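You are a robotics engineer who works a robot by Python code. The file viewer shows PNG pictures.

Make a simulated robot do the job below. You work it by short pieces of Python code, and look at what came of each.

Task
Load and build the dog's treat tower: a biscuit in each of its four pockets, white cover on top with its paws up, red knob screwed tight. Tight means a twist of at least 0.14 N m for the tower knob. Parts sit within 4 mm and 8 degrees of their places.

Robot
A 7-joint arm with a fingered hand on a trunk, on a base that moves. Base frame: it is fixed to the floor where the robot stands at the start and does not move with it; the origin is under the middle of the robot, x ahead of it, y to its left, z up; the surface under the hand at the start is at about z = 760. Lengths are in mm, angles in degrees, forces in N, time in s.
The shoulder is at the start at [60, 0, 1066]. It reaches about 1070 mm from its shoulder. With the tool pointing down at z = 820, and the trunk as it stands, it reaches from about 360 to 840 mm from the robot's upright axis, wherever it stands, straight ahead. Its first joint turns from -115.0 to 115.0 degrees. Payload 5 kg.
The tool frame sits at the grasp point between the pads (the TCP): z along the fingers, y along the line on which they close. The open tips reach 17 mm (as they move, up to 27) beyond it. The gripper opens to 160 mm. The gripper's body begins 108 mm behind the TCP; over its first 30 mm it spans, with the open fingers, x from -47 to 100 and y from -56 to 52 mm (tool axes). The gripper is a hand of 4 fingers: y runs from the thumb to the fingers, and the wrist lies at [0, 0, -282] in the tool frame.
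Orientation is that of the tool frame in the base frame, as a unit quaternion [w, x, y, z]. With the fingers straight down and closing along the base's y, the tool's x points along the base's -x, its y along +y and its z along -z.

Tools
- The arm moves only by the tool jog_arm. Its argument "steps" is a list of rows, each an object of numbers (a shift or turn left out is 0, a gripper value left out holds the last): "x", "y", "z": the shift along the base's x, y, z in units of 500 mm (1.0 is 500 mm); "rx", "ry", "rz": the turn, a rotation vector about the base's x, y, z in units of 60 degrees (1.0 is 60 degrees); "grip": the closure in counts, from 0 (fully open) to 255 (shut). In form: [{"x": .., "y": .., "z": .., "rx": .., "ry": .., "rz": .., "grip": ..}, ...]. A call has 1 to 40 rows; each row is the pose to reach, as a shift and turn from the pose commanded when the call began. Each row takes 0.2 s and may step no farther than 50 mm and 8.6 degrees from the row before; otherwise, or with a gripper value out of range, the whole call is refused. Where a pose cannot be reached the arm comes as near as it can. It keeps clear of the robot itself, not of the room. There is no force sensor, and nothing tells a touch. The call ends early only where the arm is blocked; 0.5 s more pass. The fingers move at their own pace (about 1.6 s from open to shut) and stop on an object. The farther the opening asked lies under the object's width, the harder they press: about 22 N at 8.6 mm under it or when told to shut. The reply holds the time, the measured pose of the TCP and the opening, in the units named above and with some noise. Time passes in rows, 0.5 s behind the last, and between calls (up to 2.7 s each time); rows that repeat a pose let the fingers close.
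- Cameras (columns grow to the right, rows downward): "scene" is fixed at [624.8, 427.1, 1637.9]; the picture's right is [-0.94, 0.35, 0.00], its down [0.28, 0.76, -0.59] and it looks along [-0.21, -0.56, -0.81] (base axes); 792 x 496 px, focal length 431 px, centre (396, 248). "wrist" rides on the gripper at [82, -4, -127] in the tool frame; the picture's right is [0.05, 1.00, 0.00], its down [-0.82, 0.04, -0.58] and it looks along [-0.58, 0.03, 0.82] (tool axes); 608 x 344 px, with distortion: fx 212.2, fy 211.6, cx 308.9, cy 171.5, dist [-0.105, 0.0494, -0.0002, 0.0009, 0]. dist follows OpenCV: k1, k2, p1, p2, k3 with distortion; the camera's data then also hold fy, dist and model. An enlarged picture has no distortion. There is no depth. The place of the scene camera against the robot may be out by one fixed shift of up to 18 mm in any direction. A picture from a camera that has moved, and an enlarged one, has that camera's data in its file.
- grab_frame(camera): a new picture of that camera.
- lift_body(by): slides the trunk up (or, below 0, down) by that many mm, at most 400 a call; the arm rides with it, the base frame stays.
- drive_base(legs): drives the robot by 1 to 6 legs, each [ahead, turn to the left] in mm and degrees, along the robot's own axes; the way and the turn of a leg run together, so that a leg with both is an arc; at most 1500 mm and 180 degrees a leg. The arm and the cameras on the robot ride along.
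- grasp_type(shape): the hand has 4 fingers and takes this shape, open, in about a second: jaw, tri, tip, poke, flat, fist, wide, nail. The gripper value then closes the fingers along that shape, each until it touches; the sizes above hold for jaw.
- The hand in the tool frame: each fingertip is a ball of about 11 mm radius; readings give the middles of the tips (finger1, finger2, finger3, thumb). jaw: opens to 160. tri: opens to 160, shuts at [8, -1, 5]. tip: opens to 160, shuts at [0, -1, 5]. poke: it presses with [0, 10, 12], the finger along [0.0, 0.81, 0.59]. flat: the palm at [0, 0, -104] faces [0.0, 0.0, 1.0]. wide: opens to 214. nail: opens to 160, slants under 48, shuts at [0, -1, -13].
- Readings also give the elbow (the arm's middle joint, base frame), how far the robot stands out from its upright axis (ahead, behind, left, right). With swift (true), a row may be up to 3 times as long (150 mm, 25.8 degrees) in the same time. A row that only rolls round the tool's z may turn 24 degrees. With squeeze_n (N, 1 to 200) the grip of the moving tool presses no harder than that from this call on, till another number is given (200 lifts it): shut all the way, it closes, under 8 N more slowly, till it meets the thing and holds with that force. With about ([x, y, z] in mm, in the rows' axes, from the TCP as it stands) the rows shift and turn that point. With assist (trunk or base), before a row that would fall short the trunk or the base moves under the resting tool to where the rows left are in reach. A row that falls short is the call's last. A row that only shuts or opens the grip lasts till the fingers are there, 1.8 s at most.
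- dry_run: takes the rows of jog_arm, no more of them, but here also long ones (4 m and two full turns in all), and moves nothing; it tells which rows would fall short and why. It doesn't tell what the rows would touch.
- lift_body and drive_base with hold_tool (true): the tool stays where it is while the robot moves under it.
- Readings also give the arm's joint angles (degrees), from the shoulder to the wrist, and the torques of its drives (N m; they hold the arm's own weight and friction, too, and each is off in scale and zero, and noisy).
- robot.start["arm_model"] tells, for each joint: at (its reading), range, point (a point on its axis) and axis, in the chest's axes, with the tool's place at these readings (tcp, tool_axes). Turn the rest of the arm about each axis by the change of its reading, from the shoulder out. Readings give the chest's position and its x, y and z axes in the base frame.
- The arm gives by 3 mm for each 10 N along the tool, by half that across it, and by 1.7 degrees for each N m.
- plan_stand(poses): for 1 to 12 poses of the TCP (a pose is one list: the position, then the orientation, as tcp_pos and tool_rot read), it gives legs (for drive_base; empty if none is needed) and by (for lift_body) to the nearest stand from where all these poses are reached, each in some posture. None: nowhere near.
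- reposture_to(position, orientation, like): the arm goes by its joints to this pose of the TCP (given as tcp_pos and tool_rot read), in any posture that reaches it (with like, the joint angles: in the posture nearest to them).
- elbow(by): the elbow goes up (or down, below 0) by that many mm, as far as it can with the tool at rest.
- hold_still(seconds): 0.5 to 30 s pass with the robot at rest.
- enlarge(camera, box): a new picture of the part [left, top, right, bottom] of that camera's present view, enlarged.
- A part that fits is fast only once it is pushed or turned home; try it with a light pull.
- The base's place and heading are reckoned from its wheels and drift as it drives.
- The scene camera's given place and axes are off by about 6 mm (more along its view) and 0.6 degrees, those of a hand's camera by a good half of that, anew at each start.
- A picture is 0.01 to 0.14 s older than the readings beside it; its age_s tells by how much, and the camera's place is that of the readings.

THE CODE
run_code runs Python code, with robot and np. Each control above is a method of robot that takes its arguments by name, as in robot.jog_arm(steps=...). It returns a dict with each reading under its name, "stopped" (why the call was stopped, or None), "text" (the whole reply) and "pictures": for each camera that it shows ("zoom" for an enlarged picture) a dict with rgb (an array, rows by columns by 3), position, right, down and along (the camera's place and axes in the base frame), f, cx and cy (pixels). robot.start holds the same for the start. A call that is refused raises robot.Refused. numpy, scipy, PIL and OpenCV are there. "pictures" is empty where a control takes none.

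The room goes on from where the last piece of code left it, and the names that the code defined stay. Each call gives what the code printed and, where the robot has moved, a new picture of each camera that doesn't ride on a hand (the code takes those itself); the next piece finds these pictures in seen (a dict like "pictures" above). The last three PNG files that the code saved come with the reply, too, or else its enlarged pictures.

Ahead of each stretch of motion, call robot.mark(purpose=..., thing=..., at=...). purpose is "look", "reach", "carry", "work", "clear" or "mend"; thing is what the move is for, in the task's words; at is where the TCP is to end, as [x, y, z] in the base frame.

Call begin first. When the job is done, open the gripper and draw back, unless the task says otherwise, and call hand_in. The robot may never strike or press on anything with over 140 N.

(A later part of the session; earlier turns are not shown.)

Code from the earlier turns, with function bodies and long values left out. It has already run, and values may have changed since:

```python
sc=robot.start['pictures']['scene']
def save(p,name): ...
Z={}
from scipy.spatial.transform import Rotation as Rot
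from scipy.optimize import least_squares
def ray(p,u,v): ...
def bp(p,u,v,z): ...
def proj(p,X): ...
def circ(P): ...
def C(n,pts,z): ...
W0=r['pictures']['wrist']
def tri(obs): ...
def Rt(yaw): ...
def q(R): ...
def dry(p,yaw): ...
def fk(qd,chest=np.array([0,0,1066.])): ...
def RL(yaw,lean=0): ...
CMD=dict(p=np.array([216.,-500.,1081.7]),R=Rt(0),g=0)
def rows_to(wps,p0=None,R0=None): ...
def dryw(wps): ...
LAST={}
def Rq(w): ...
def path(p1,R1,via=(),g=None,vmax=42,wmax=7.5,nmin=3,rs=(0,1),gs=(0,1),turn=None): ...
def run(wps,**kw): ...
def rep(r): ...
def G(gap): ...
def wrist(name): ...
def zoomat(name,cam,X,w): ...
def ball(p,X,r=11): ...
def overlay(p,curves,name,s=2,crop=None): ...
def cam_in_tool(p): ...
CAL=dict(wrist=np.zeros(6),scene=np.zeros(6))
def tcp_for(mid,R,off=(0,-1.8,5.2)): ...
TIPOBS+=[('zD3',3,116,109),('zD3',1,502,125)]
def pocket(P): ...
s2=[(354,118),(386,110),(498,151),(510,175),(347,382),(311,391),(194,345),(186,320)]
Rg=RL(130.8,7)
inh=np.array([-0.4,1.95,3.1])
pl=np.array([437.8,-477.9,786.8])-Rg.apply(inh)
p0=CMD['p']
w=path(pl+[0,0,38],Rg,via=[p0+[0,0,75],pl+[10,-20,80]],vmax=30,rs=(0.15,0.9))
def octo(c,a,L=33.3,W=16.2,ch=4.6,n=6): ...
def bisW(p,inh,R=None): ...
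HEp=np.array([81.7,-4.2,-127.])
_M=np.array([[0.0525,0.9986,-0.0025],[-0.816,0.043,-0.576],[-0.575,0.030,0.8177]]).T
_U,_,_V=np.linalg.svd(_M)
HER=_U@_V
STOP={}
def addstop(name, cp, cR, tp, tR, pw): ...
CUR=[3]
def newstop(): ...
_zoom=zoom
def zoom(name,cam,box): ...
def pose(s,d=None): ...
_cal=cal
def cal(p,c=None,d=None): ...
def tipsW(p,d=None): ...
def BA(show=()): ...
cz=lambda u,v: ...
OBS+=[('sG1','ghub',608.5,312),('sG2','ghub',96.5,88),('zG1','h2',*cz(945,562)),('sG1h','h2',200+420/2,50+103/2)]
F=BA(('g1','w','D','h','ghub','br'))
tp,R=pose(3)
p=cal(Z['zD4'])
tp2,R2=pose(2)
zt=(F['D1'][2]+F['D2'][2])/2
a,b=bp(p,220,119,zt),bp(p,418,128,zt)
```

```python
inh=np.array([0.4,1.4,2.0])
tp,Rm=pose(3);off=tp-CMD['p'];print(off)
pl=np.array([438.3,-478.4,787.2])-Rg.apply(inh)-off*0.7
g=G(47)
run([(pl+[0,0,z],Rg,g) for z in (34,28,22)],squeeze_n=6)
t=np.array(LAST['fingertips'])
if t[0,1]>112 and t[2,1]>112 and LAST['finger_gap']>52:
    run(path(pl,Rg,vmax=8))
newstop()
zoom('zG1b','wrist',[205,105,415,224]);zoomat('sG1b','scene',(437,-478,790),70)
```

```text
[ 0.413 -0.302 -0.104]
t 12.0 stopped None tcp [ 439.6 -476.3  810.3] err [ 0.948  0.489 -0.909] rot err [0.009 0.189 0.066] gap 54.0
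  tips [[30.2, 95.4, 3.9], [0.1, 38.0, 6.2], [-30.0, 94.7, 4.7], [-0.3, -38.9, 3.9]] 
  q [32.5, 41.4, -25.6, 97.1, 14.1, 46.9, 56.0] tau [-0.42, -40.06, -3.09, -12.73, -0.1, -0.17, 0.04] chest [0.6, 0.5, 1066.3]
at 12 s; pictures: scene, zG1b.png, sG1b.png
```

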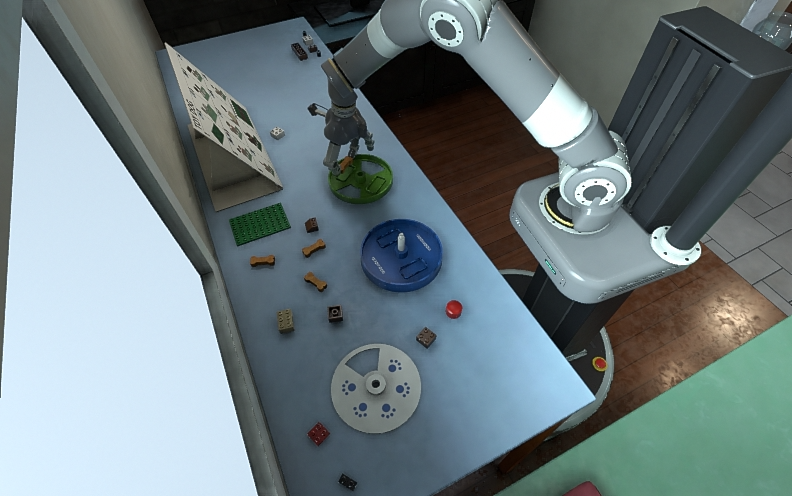

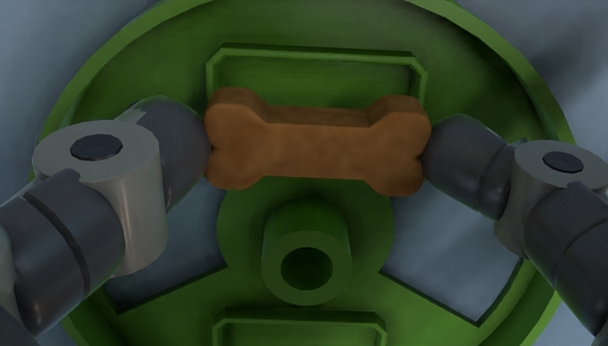

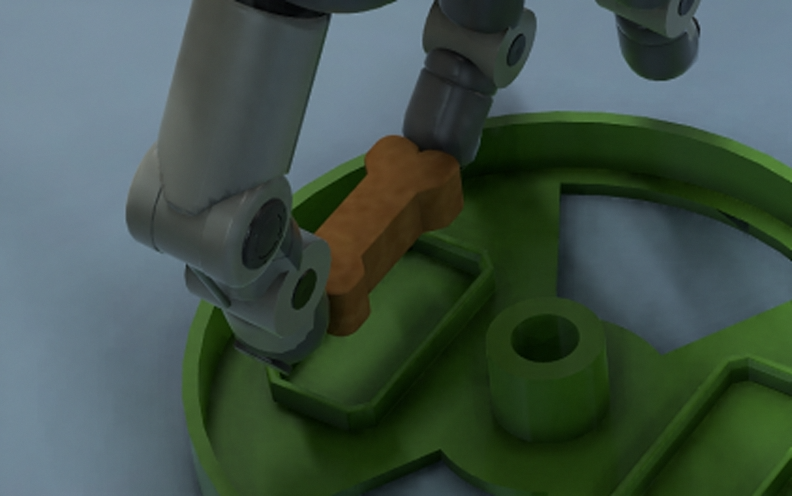

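```python
run([(pl+[0,0,z],Rg,G(51)) for z in (19,17,16)],squeeze_n=2)
```

```text
t 13.1 stopped None tcp [ 438.8 -477.2  805.7] err [ 0.148 -0.411  0.491] rot err [0.009 0.189 0.066] gap 54.3
  tips [[30.2, 110.4, -4.5], [0.4, 39.6, 6.1], [-29.6, 111.9, -3.6], [-0.3, -38.9, 3.9]] 
  q [32.7, 41.8, -25.4, 97.2, 14.6, 46.3, 55.9] tau [-0.24, -40.4, -3.26, -12.14, -0.01, -0.23, 0.02] chest [0.5, 0.5, 1066.3]
at 13 s; pictures: scene
```

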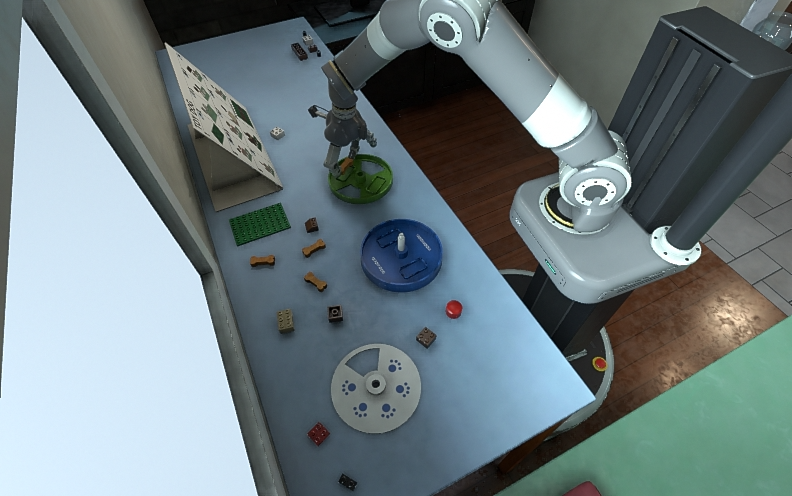

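```python
run(path(pl,Rg,vmax=7))
newstop()
zoom('zG1c','wrist',[205,105,415,224]);zoomat('sG1c','scene',(437,-478,790),70)
```

```text
t 14.2 stopped None tcp [ 438.3 -475.5  789.9] err [-0.352  1.289  0.691] rot err [0.009 0.189 0.066] gap 53.9
  tips [[30.7, 118.3, -8.6], [0.5, 38.9, 7.2], [-29.4, 115.1, -7.8], [-0.3, -38.9, 3.9]] 
  q [33.2, 43.2, -24.7, 97.4, 15.9, 44.5, 55.8] tau [-0.06, -40.08, -2.96, -12.54, 0.07, -0.21, -0.06] chest [0.5, 0.5, 1066.3]
at 14 s; pictures: scene, zG1c.png, sG1c.png
```

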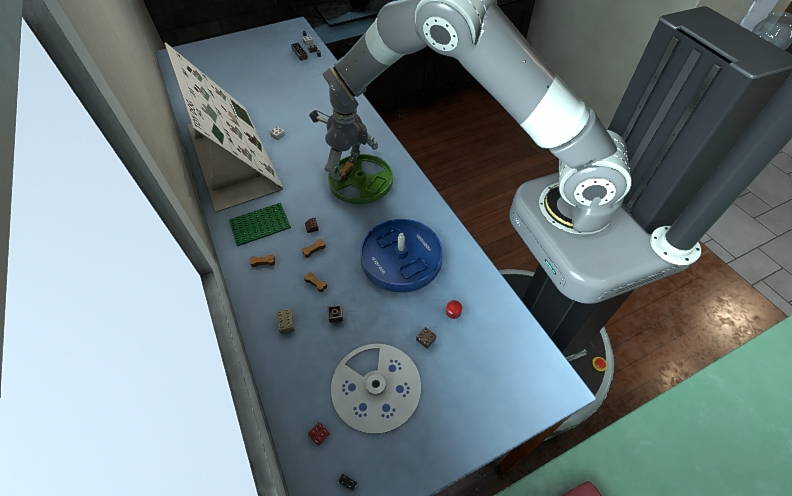

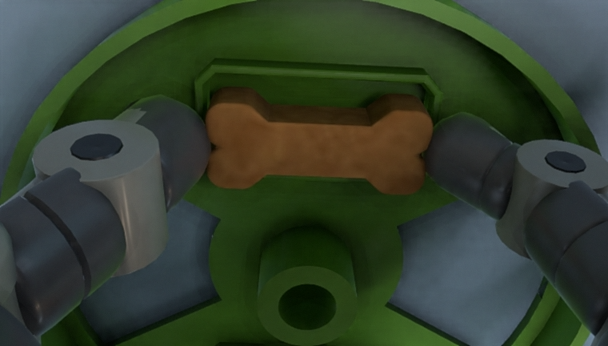

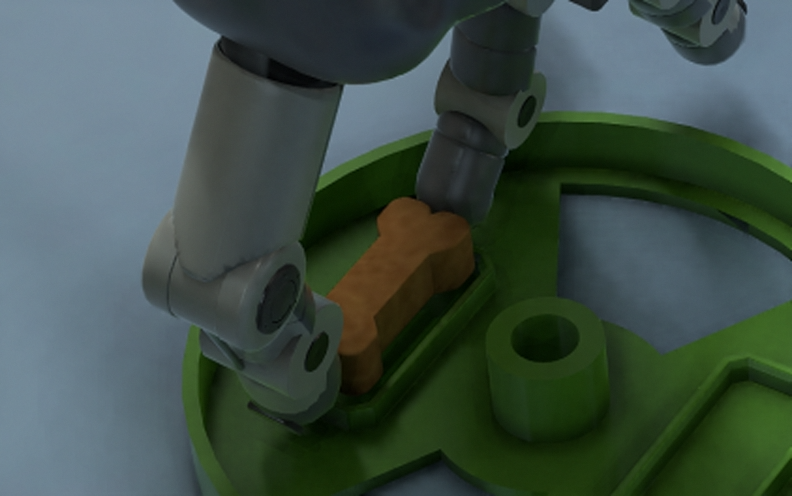

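```python
zoom('zG1d','wrist',[262,115,372,177])
overlay(Z['zG1c'],[],'o.png',s=4,crop=(170,40,470,346))
overlay(Z['sG1c'],[],'o2.png',s=4,crop=(290,180,530,440))
```

```text
at 14 s; pictures: zG1d.png, o.png, o2.png
```

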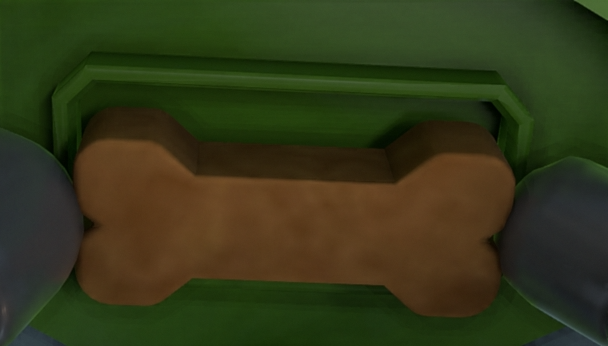

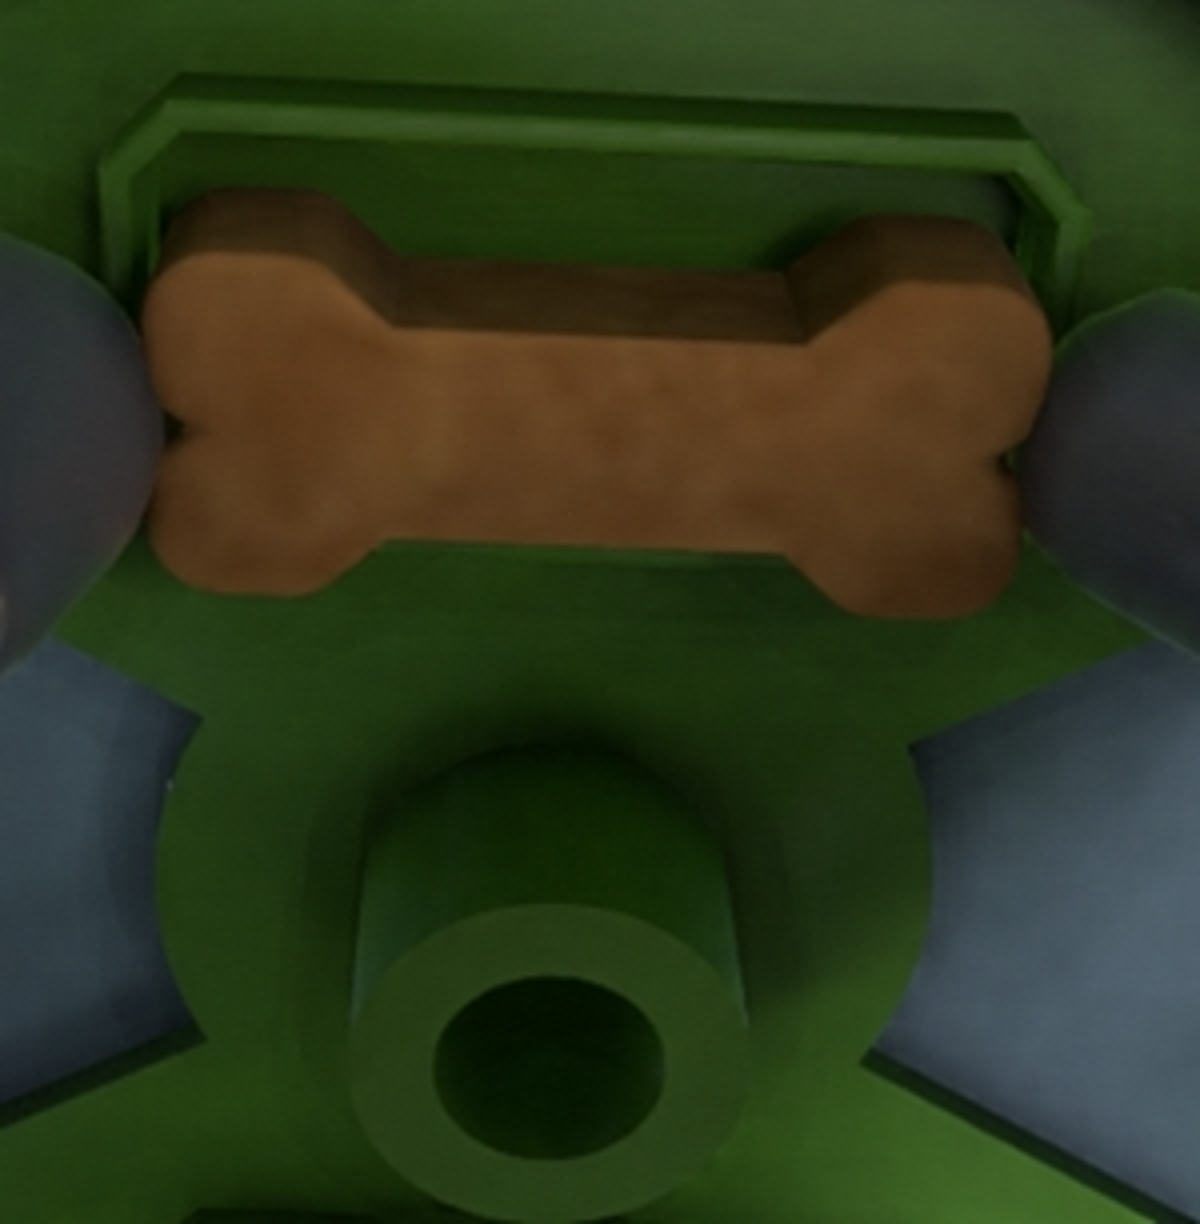

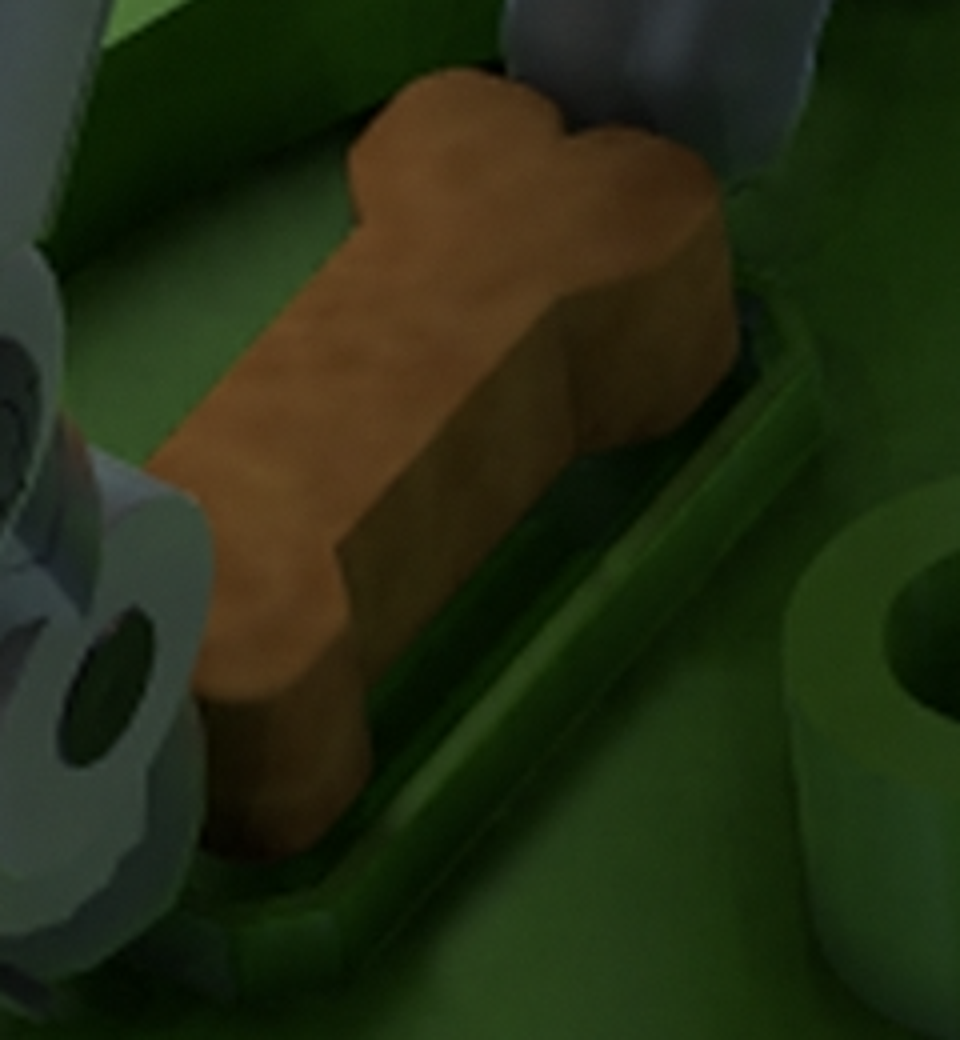

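```python
robot.mark(purpose='clear',thing='biscuit',at=[float(v) for v in pl+[0,0,40]])
p1=pl+[0.3,-0.3,-1.0]
run([(p1,Rg,CMD['g']),(p1,Rg,G(68))])
zoom('zG1e','wrist',[205,105,415,224])
RB=RL(102.6,0)
pB=tcp_for((592,-247,774),RB,(0,0,5.2))
robot.mark(purpose='reach',thing='biscuit',at=[float(v) for v in pB])
w=path(pB+[0,0,55],RB,via=[p1+[0,0,110],pB+[-10,-20,110]],g=G(78),rs=(0.2,0.9),gs=(0.2,0.8))
print(len(w),dryw(w))
run(w);newstop()
wrist('wB');zoom('zB','wrist',[235,85,395,176]);zoomat('sB','scene',(592,-247,800),110)
save(Z['zG1e'],'zG1e.png')
```

```text
t 15.8 stopped None tcp [ 438.  -476.7  788.8] err [-0.952  0.389  0.591] rot err [0.009 0.189 0.066] gap 67.4
  tips [[29.9, 121.6, -12.1], [0.3, 45.3, 6.6], [-29.9, 123.8, -14.9], [-0.1, -46.1, 3.6]] 
  q [33.3, 43.3, -24.6, 97.4, 16.0, 44.3, 55.8] tau [-0.53, -39.48, -2.96, -12.04, -0.04, -0.15, 0.0] chest [0.6, 0.5, 1066.3]
12 every row is in reach
fingertips at the last pose, as now bent (base frame): [[480.0, -303.0, 846.0], [548.0, -257.0, 827.0], [465.0, -245.0, 849.0], [637.0, -237.0, 830.0]]
t 18.7 stopped None tcp [ 592.  -248.7  834.8] err [ 0.  -1.7  0.6] rot err [-0.018  0.161 -0.099] gap 77.0
  tips [[29.8, 123.4, -13.8], [-0.1, 48.6, 6.4], [-29.9, 123.8, -14.9], [-0.1, -50.7, 4.1]] 
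  q [0.4, 42.7, -34.3, 94.0, 12.1, 61.4, 105.4] tau [0.09, -38.99, -3.94, -11.67, -0.05, -0.06, -0.05] chest [0.5, 0.6, 1066.4]
at 19 s; pictures: scene, zB.png, sB.png, zG1e.png
```

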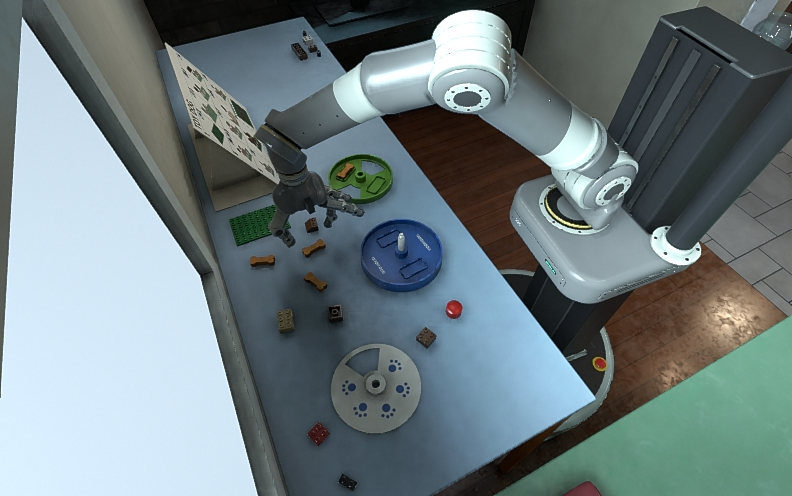

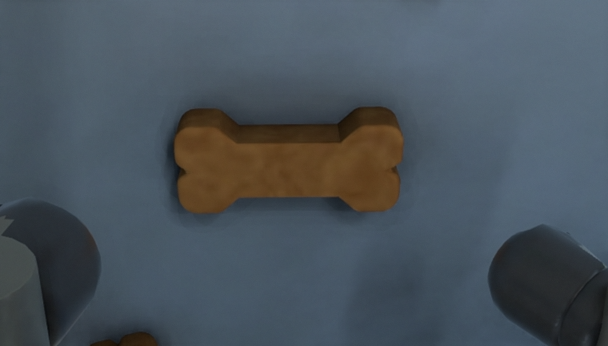

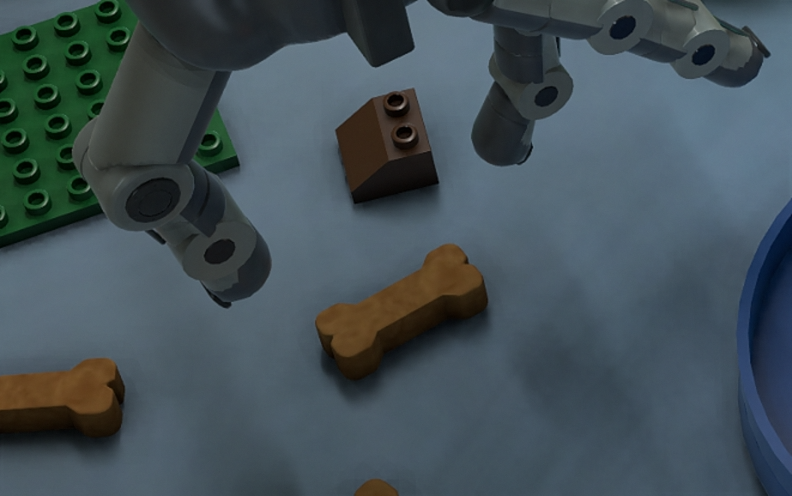

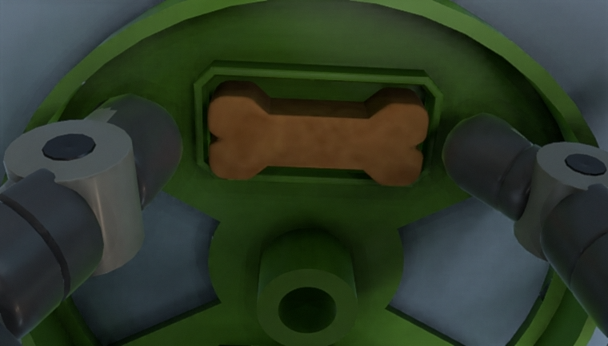

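```python
zoom('zB2','wrist',[270,105,352,152]);zoom('sB2','scene',[298,234,332,260]);save(Z['wB'],'wB.png')
```

```text
at 19 s; pictures: zB2.png, sB2.png, wB.png
```

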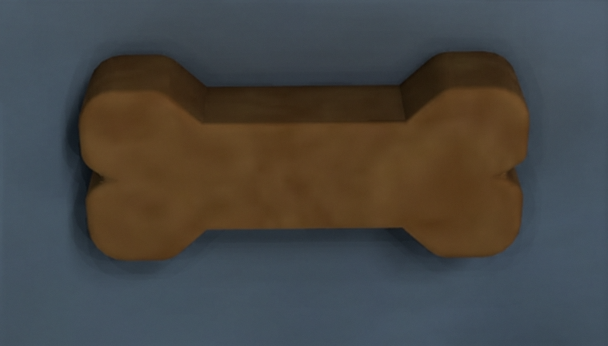

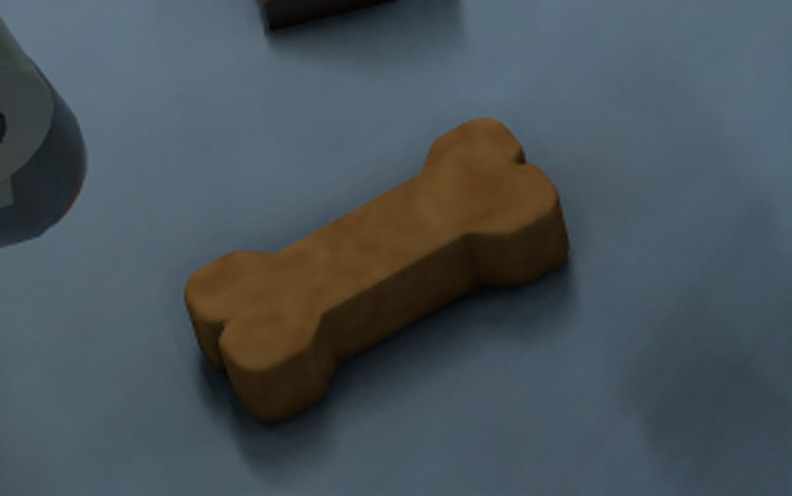

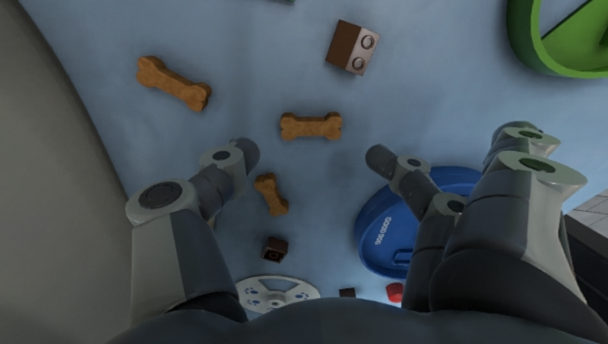

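```python
OBS+=[('zB2','Bn1',104,179),('sB2','Bn1',226,321),('zB2','Bn2',503,174),('sB2','Bn2',519,163),
('zB2','Bw1',202,122),('sB2','Bw1',274,254),('zB2','Bw2',407,121),('sB2','Bw2',421,174),('zB2','Bw3',401,228),('sB2','Bw3',466,234),('zB2','Bw4',204,229),('sB2','Bw4',321,316)]
TIPOBS+=[('sB',3,236,268),('sB',1,502,134),('sB',2,734,58)]
OBS=[o for o in OBS if o[1] not in('A','B')]
F=BA(('B',))
def bfit(n):
    P=np.array([F[n+k] for k in ('n1','n2','w1','w2','w3','w4') if n+k in F]);d=F[n+'n1']-F[n+'n2']
    if n+'w1' in F: d=d+F[n+'w1']-F[n+'w2']+F[n+'w4']-F[n+'w3']
    return P.mean(0),np.degrees(np.arctan2(d[1],d[0]))%180
print(bfit('B'))
zoom('zA0','wrist',[120,48,230,118]);zoom('zC0','wrist',[232,168,312,220]);zoom('zCov0','wrist',[228,262,330,320])
```

```text
{'wrist': array([-2.612,  2.245,  0.039, -0.026, -0.331,  0.352]), 'scene': array([ 7.546,  6.359, -6.046,  0.344, -0.26 ,  0.843])} cost 13.764674108347329 72
Bn1 [ 617.897 -239.244  776.935]
Bn2 [ 567.47  -253.162  776.184]
Bw1 [ 607.54  -249.845  776.194]
Bw2 [ 582.149 -256.785  776.21 ]
Bw3 [ 578.507 -242.427  776.486]
Bw4 [ 603.741 -235.343  776.212]
  resid ('sB', 1, 502, 134) [0.058 1.921]
  stop d [-0.269 -0.13   0.183 -0.007  0.023  0.023]
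(array([ 592.884, -246.134,  776.37 ]), np.float64(15.457222379890608))
at 19 s; pictures: zA0.png, zC0.png, zCov0.png
```

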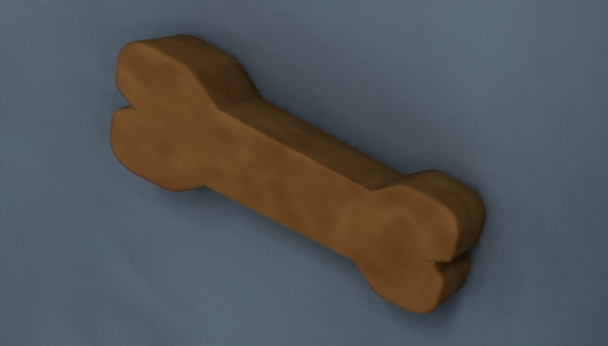

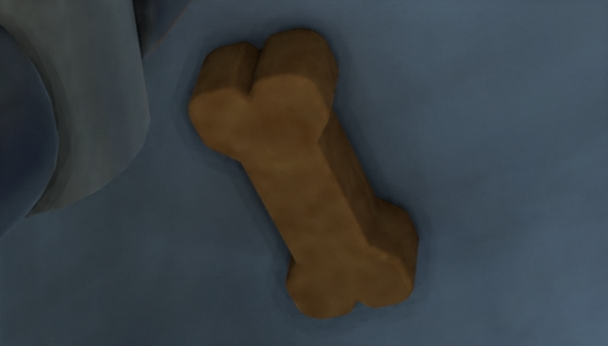

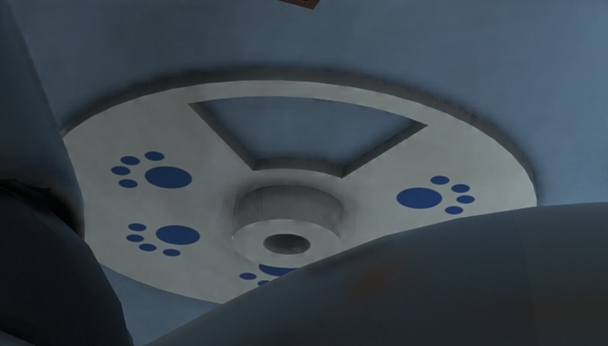

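```python
def pick(c,ang,yaw,z=778.6,sq=2.5):
    R=RL(yaw,0)
    pt=np.array([c[0],c[1],z])-R.apply([0,1.0,0])
    w=path(pt,R,via=[pt+[0,0,30]],g=G(76),vmax=18,rs=(0,0.6),gs=(0,0.5))
    w=[(a,b,CMD['g']) for a,b,_ in w]
    run(w+[(pt,R,CMD['g']),(pt,R,G(48))],squeeze_n=sq)
    newstop()
pick((592.9,-246.0),15.5,105.5)
zoom('zB3','wrist',[262,115,372,177]);zoomat('sB3','scene',(592,-247,780),70)
```

```text
t 21.1 stopped None tcp [ 593.1 -244.7  778.8] err [-0.764  1.033  0.2  ] rot err [-0.    -0.    -0.134] gap 55.3
  tips [[30.0, 115.1, -8.5], [-1.0, 37.6, 5.6], [-29.8, 117.3, -9.1], [0.3, -40.8, 3.7]] 
  q [2.1, 47.3, -31.3, 94.6, 16.6, 55.1, 103.1] tau [-0.1, -40.07, -4.14, -11.37, -0.11, 0.0, 0.0] chest [0.6, 0.6, 1066.4]
at 21 s; pictures: scene, zB3.png, sB3.png
```

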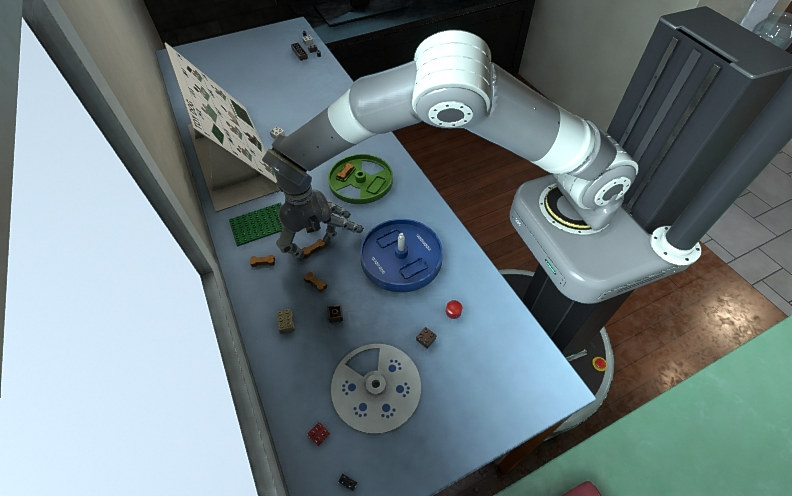

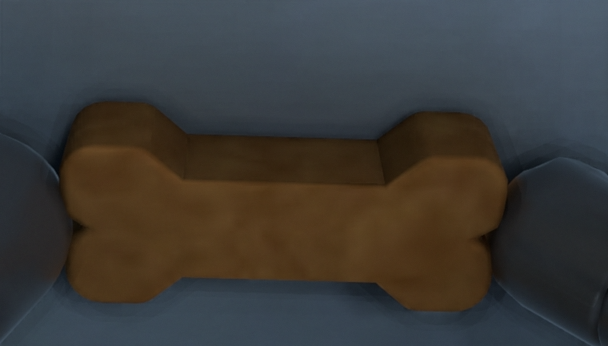

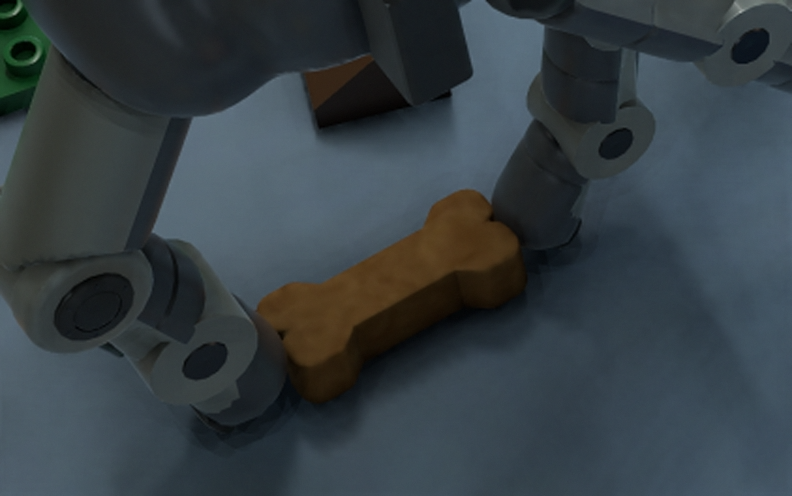

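```python
def inhand(n,pts,z):
    # pts: left notch, right notch, near-left, near-right, far-right, far-left waist corners
    p=cal(Z[n]);tp,R=pose(p['stop']);P=R.inv().apply(np.array([bp(p,u,v,z) for u,v in pts])-tp)
    d=P[1]-P[0]+P[3]-P[2]+P[4]-P[5]
    return P.mean(0),np.degrees(np.arctan2(d[0],d[1])),np.linalg.norm(P[1]-P[0])
inh,da,ln=inhand('zB3',[(91,227),(476,238),(185,181),(385,185),(378,282),(183,277)],776.4);print(inh,da,ln)
g1=pocket([F[f'g1{i}'] for i in range(8)]);print(g1[:2],F['ghub'])
g2=np.r_[2*F['ghub'][:2]-g1[0][:2],g1[0][2]];print(g2,pocket([bp(cal(Z['sG2']),u,v,g2[2]) for u,v in s2])[:2])
Rg=RL(90+g1[1]-da,0)
print('biscuit axis',Rg.apply([np.sin(np.radians(da)),np.cos(np.radians(da)),0]),np.cos(np.radians(g1[1])))
pl=g2+[0,0,12.2]-Rg.apply(inh)
robot.mark(purpose='carry',thing='biscuit',at=[float(v) for v in pl])
p0=CMD['p']
w=path(pl+[0,0,30],Rg,via=[p0+[0,0,95],pl+[10,8,95]],vmax=36,rs=(0.15,0.9))
print(len(w),dryw(w))
run(w);newstop()
zoom('zG2','wrist',[255,92,379,177]);zoomat('sG2h','scene',(372,-401,790),70)
```

```text
[ 1.038 -0.051  2.26 ] 0.8036498686964337 50.69087153674136
(array([ 438.46 , -478.062,  773.199]), np.float64(40.327339616087244)) [ 405.497 -439.337  788.265]
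[ 372.533 -400.613  773.199] (array([ 372.694, -399.938,  773.199]), np.float64(40.134940981875644))
biscuit axis [-0.762 -0.647  0.   ] 0.7623596165853729
13 every row is in reach
fingertips at the last pose, as now bent (base frame): [[302.0, -496.0, 826.0], [343.0, -424.0, 812.0], [262.0, -452.0, 827.0], [404.0, -374.0, 814.0]]
t 24.2 stopped None tcp [ 372.4 -398.9  817.6] err [ 0.566  0.945 -0.059] rot err [0.201 0.158 0.062] gap 55.3
  tips [[29.8, 112.4, -5.9], [-1.0, 37.6, 5.6], [-29.8, 117.3, -9.1], [0.3, -40.8, 3.7]] 
  q [28.4, 33.6, -28.7, 110.6, 10.7, 48.7, 56.7] tau [-0.01, -34.09, -3.16, -11.05, -0.18, -0.13, 0.04] chest [0.7, 0.5, 1066.8]
at 24 s; pictures: scene, zG2.png, sG2h.png
```

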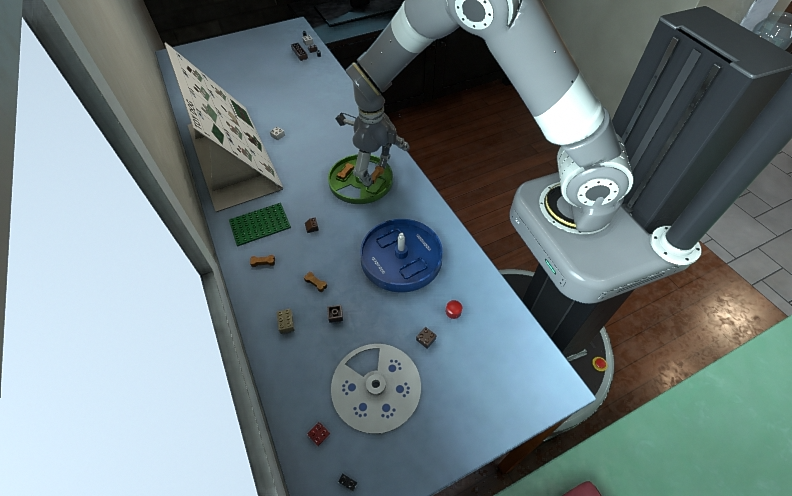

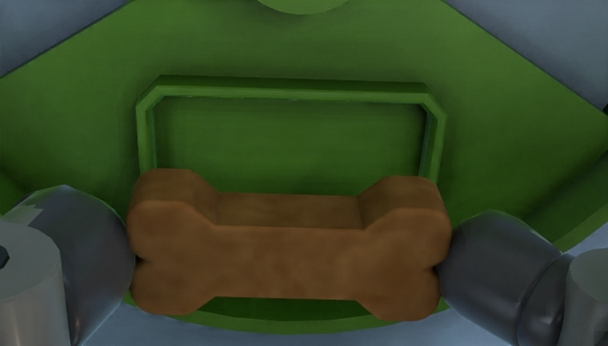

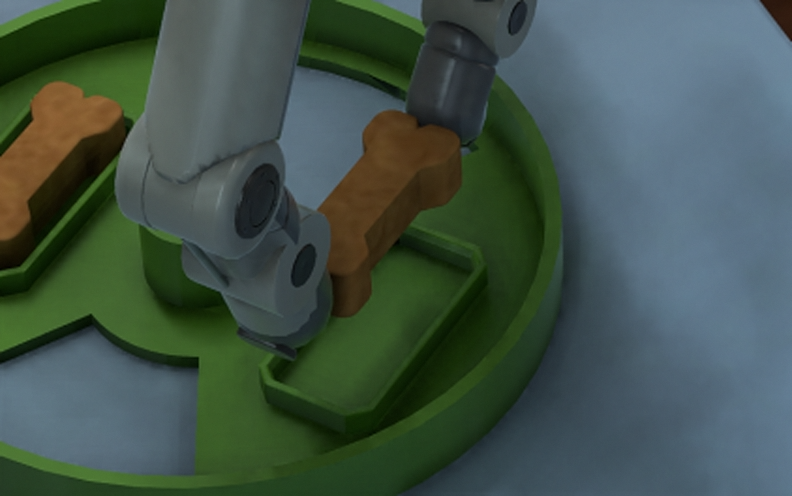

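```python
for i,b in {0:(427,93),1:(448,116),6:(136,105),7:(157,85)}.items(): OBS+=[('sG2',f'g2{i}',*s2[i]),('zG2',f'g2{i}',*b)]
OBS+=[('zG2','hB',433,265),('sG2h','hB',418,126)]
F=BA(('g2','hB','ghub'))
def half(P4):
    # near-right, right chamfer, left chamfer, near-left outer corners -> centre, angle
    a,b,c,d=P4;u=(a-d+b-c);u[2]=0;u/=np.linalg.norm(u);v=np.array([-u[1],u[0],0])
    if v@(b+c-a-d)<0: v=-v
    return ((a+d)/2+16.2*v+(b+c)/2+11.7*v)/2,np.degrees(np.arctan2(u[1],u[0]))%180,np.linalg.norm(b-c)
c2,a2,l2=half([F['g20'],F['g21'],F['g26'],F['g27']]);print(c2,a2,l2)
tp,R=pose(CUR[0]);print('hB tool',R.inv().apply(F['hB']-tp),'off',tp-CMD['p'])
print(inhand('zG2',[(149,260),(433,265),(217,226),(362,230),(358,300),(215,296)],tp[2]-2.26))
```

```text
{'wrist': array([-2.583,  2.245,  0.095, -0.029, -0.336,  0.351]), 'scene': array([ 7.291,  6.496, -5.81 ,  0.353, -0.25 ,  0.839])} cost 14.638316320808737 77
g20 [ 361.075 -431.537  771.931]
g21 [ 354.621 -431.204  772.316]
g26 [ 405.628 -388.173  772.403]
g27 [ 404.957 -394.592  772.251]
ghub [ 405.52  -439.364  788.276]
hB [ 353.205 -417.006  815.243]
  resid ('sB', 1, 502, 134) [0.072 1.929]
  stop d [-0.043  0.014 -0.006  0.001 -0.     0.001]
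[ 372.58  -400.71   772.225] 40.1256626427446 66.73389655085512
hB tool [ 1.719 26.207  2.657] off [0.482 0.852 0.245]
(array([1.15 , 0.065, 2.256]), np.float64(1.0160851918704328), np.float64(51.30318977753183))
at 24 s; pictures: none, as the robot has not moved
```

```python
inh=np.array([1.2,0.1,2.3]);da=0.9
Rg=RL(90+40.2-da,0)
pl=c2+[0,0,12.3]-Rg.apply(inh)-(tp-CMD['p'])
run(path(pl,Rg,vmax=10));newstop()
zoom('zG2b','wrist',[262,115,372,177]);zoomat('sG2b','scene',(372,-401,785),50)
```

```text
t 25.6 stopped None tcp [ 372.  -399.1  786.1] err [ 0.585  1.47  -0.48 ] rot err [ 0.054 -0.153 -0.227] gap 55.3
  tips [[29.8, 112.4, -5.9], [-1.0, 37.6, 5.6], [-29.8, 117.3, -9.1], [0.3, -40.8, 3.7]] 
  q [30.1, 36.9, -26.9, 111.0, 14.7, 44.4, 56.1] tau [-0.38, -34.56, -2.74, -10.42, 0.11, -0.12, -0.03] chest [0.4, 0.2, 1066.9]
at 26 s; pictures: scene, zG2b.png, sG2b.png
```

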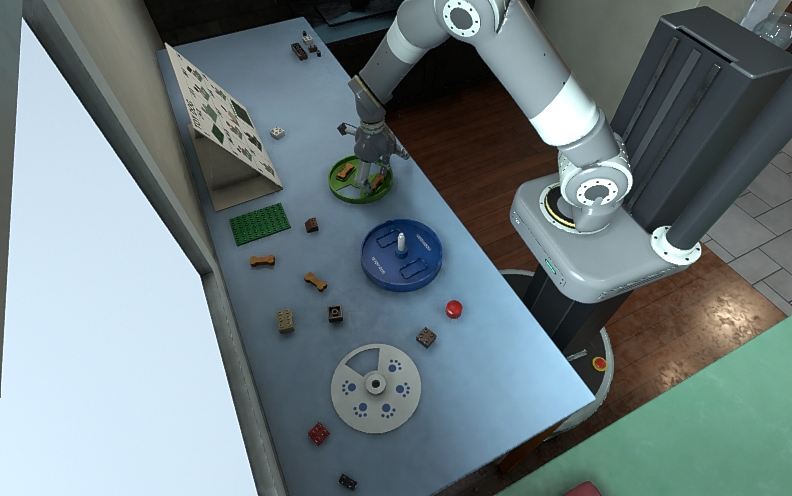

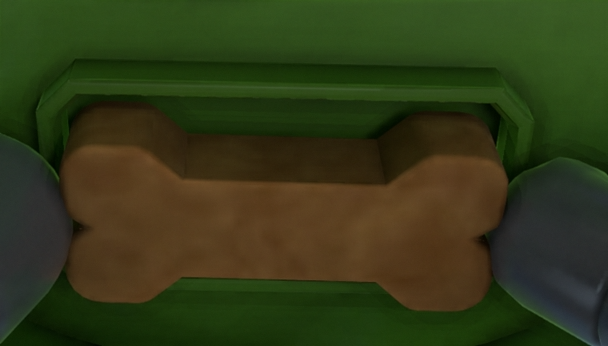

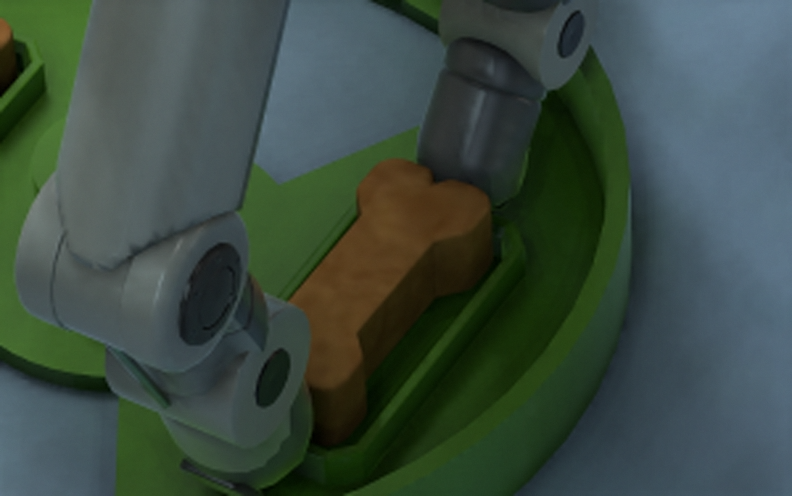

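```python
def bpose(n,pts,z=776.4):
    p=cal(Z[n]);P=np.array([bp(p,u,v,z) for u,v in pts]);d=P[1]-P[0]+P[3]-P[2]+P[4]-P[5]
    return P.mean(0),np.degrees(np.arctan2(d[1],d[0]))%180,np.linalg.norm(P[1]-P[0])
A=bpose('zA0',[(130,108),(436,263),(219,109),(371,191),(357,262),(207,186)]);Cb=bpose('zC0',[(246,97),(360,302),(318,143),(368,245),(296,262),(241,161)])
print(A,Cb)
robot.mark(purpose='clear',thing='biscuit',at=[float(v) for v in pl+[0,0,40]])
run([(pl,Rg,G(68))])
zoom('zG2c','wrist',[205,105,415,224])
RA=RL(A[1]-90,0);pA=np.r_[A[0][:2],778.6]-RA.apply([0,1,0])
robot.mark(purpose='reach',thing='biscuit',at=[float(v) for v in pA])
w=path(pA+[0,0,45],RA,via=[pl+[0,0,120],pA+[-30,-12,110]],g=G(78),rs=(0.15,0.9),gs=(0.2,0.8))
print(len(w),dryw(w))
sp=np.array([a+b.apply([-30,124,-14]) for a,b,_ in w]);print(sp.round())
```

```text
(array([ 720.229, -254.278,  776.4  ]), np.float64(164.12768293867973), np.float64(52.60604191302361)) (array([ 613.907, -147.103,  776.4  ]), np.float64(121.58389584041218), np.float64(52.7209611219147))
t 27.1 stopped None tcp [ 372.1 -399.2  785.8] err [ 0.685  1.37  -0.78 ] rot err [ 0.158 -0.202 -0.227] gap 66.9
  tips [[30.0, 122.8, -12.7], [-0.1, 44.0, 5.9], [-29.8, 123.7, -13.5], [0.1, -46.4, 4.1]] 
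  q [30.2, 36.9, -26.8, 111.0, 14.8, 44.3, 56.0] tau [-0.41, -34.27, -2.68, -10.82, -0.15, -0.02, 0.03] chest [0.5, 0.2, 1066.8]
15 every row is in reach
fingertips at the last pose, as now bent (base frame): [[595.0, -250.0, 837.0], [679.0, -243.0, 818.0], [610.0, -192.0, 838.0], [766.0, -267.0, 820.0]]
[[ 257. -456.  805.]
 [ 259. -455.  818.]
 [ 269. -450.  838.]
 [ 291. -438.  858.]
 [ 319. -410.  874.]
 [ 352. -379.  883.]
 [ 388. -348.  887.]
 [ 426. -317.  889.]
 [ 465. -285.  887.]
 [ 507. -255.  882.]
 [ 548. -225.  873.]
 [ 581. -204.  863.]
 [ 599. -196.  851.]
 [ 608. -193.  841.]
 [ 610. -192.  838.]]
at 27 s; pictures: scene, zG2c.png
```

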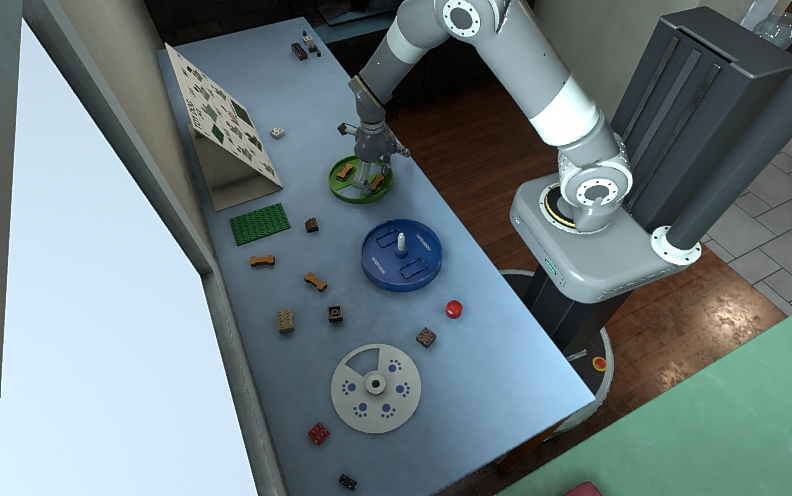

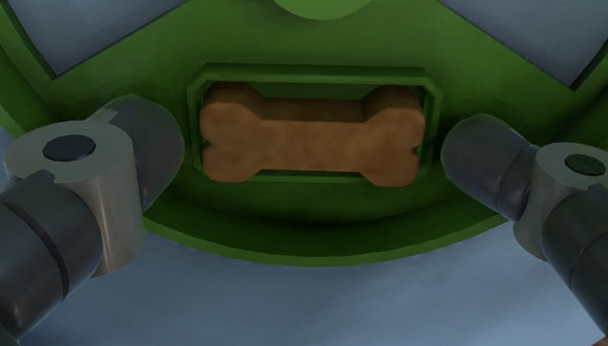

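```python
sc['cam']='scene';S=cal(sc)
for u,v in [(219,262),(232,305),(205,215),(250,380)]: print(bp(S,u,v,763))
p=cal(Z['wB'])
for u,v in [(88,110),(108,160),(60,57),(125,195)]: print('w',bp(p,u,v,763))
zoom('wall','scene',[170,200,330,300])
```

```text
[ 823.99  -296.463  763.   ]
[ 811.105 -160.98   763.   ]
[ 839.9   -469.124  763.   ]
[801.477  32.142 763.   ]
Traceback (most recent call last):
  File "code33", line 3, in <module>
    p=cal(Z['wB'])
  File "code20", line 30, in cal
    if p['cam']=='wrist':
       ~^^^^^^^
KeyError: 'cam'
at 27 s; pictures: none, as the robot has not moved
```

```python
Z['wB']['cam']='wrist';Z['wB']['stop']=Z['zB']['stop']
p=cal(Z['wB'])
for u,v in [(88,110),(108,160),(60,57),(125,195)]: print('w',bp(p,u,v,763))
p=zoom('wall','scene',[170,200,330,300]);p=cal(p)
pk=np.array([pA+RA.apply([0,-y,z]) for y,z in [(50,5),(70,-20),(85,-55),(60,-110)]]);print(pk)
overlay(p,[proj(p,pk),proj(p,np.c_[pk[:,:2],np.full(4,763)])],'o.png',s=1)
```

```text
w [ 812.576 -204.038  763.   ]
w [ 811.438 -143.301  763.   ]
w [ 815.682 -249.078  763.   ]
w [805.47  -88.066 763.   ]
[[ 769.285 -268.226  773.6  ]
 [ 788.522 -273.696  798.6  ]
 [ 802.95  -277.799  833.6  ]
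 [ 778.903 -270.961  888.6  ]]
at 27 s; pictures: wall.png, o.png
```

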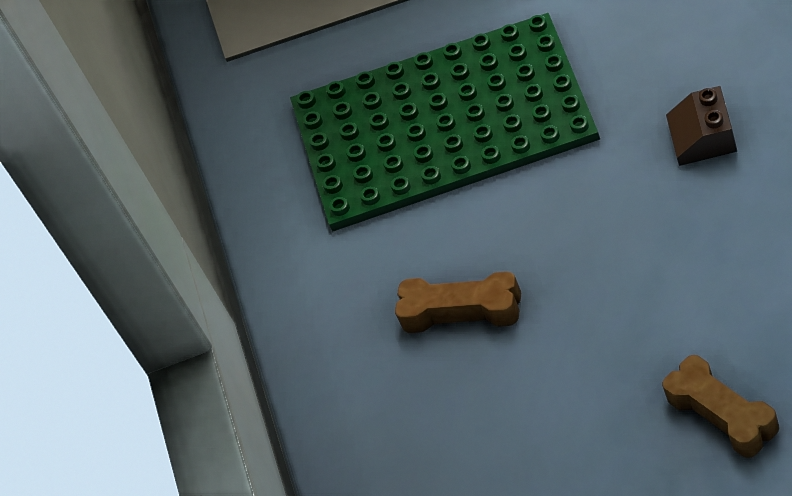

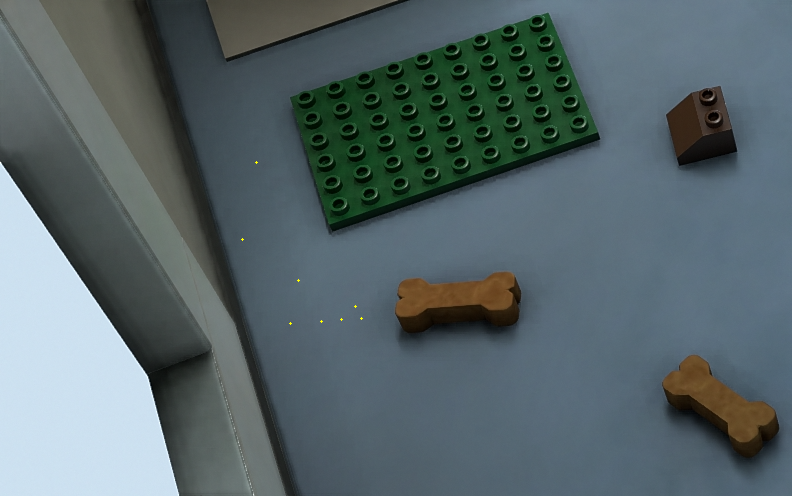

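```python
p=cal(Z['wall'])
c1=np.array([bp(p,237,323,z) for z in range(763,1100,25)]);print(c1.round())
c2_=np.array([bp(p,287,494,z) for z in range(763,1100,25)])
for n in ('wB','W1'):
    pw=cal(Z[n]);pw=dict(pw);pw['rgb']=(255*(np.asarray(pw['rgb'])/255.)**0.6)
    print(proj(pw,c1).round())
    overlay(pw,[proj(pw,c1),proj(pw,c2_)],n+'o.png',s=2)
```

```text
[[ 828. -288.  763.]
 [ 822. -267.  788.]
 [ 816. -246.  813.]
 [ 810. -226.  838.]
 [ 804. -205.  863.]
 [ 798. -184.  888.]
 [ 792. -163.  913.]
 [ 787. -143.  938.]
 [ 781. -122.  963.]
 [ 775. -101.  988.]
 [ 769.  -81. 1013.]
 [ 763.  -60. 1038.]
 [ 757.  -39. 1063.]
 [ 751.  -18. 1088.]]
[[    -14.     -26.]
 [    -29.      15.]
 [    -50.      59.]
 [    -80.     108.]
 [   -127.     166.]
 [   -207.     242.]
 [   -355.     363.]
 [   -659.     597.]
 [  -1329.    1139.]
 [  -2892.    2550.]
 [  -6749.    6494.]
 [ -16850.   18169.]
 [ -45313.   55033.]
 [-133762.  182061.]]
[[360. 256.]
 [367. 261.]
 [375. 267.]
 [383. 273.]
 [392. 279.]
 [401. 286.]
 [410. 293.]
 [421. 300.]
 [432. 308.]
 [445. 317.]
 [458. 328.]
 [474. 340.]
 [493. 354.]
 [515. 372.]]
at 27 s; pictures: wBo.png, W1o.png
```

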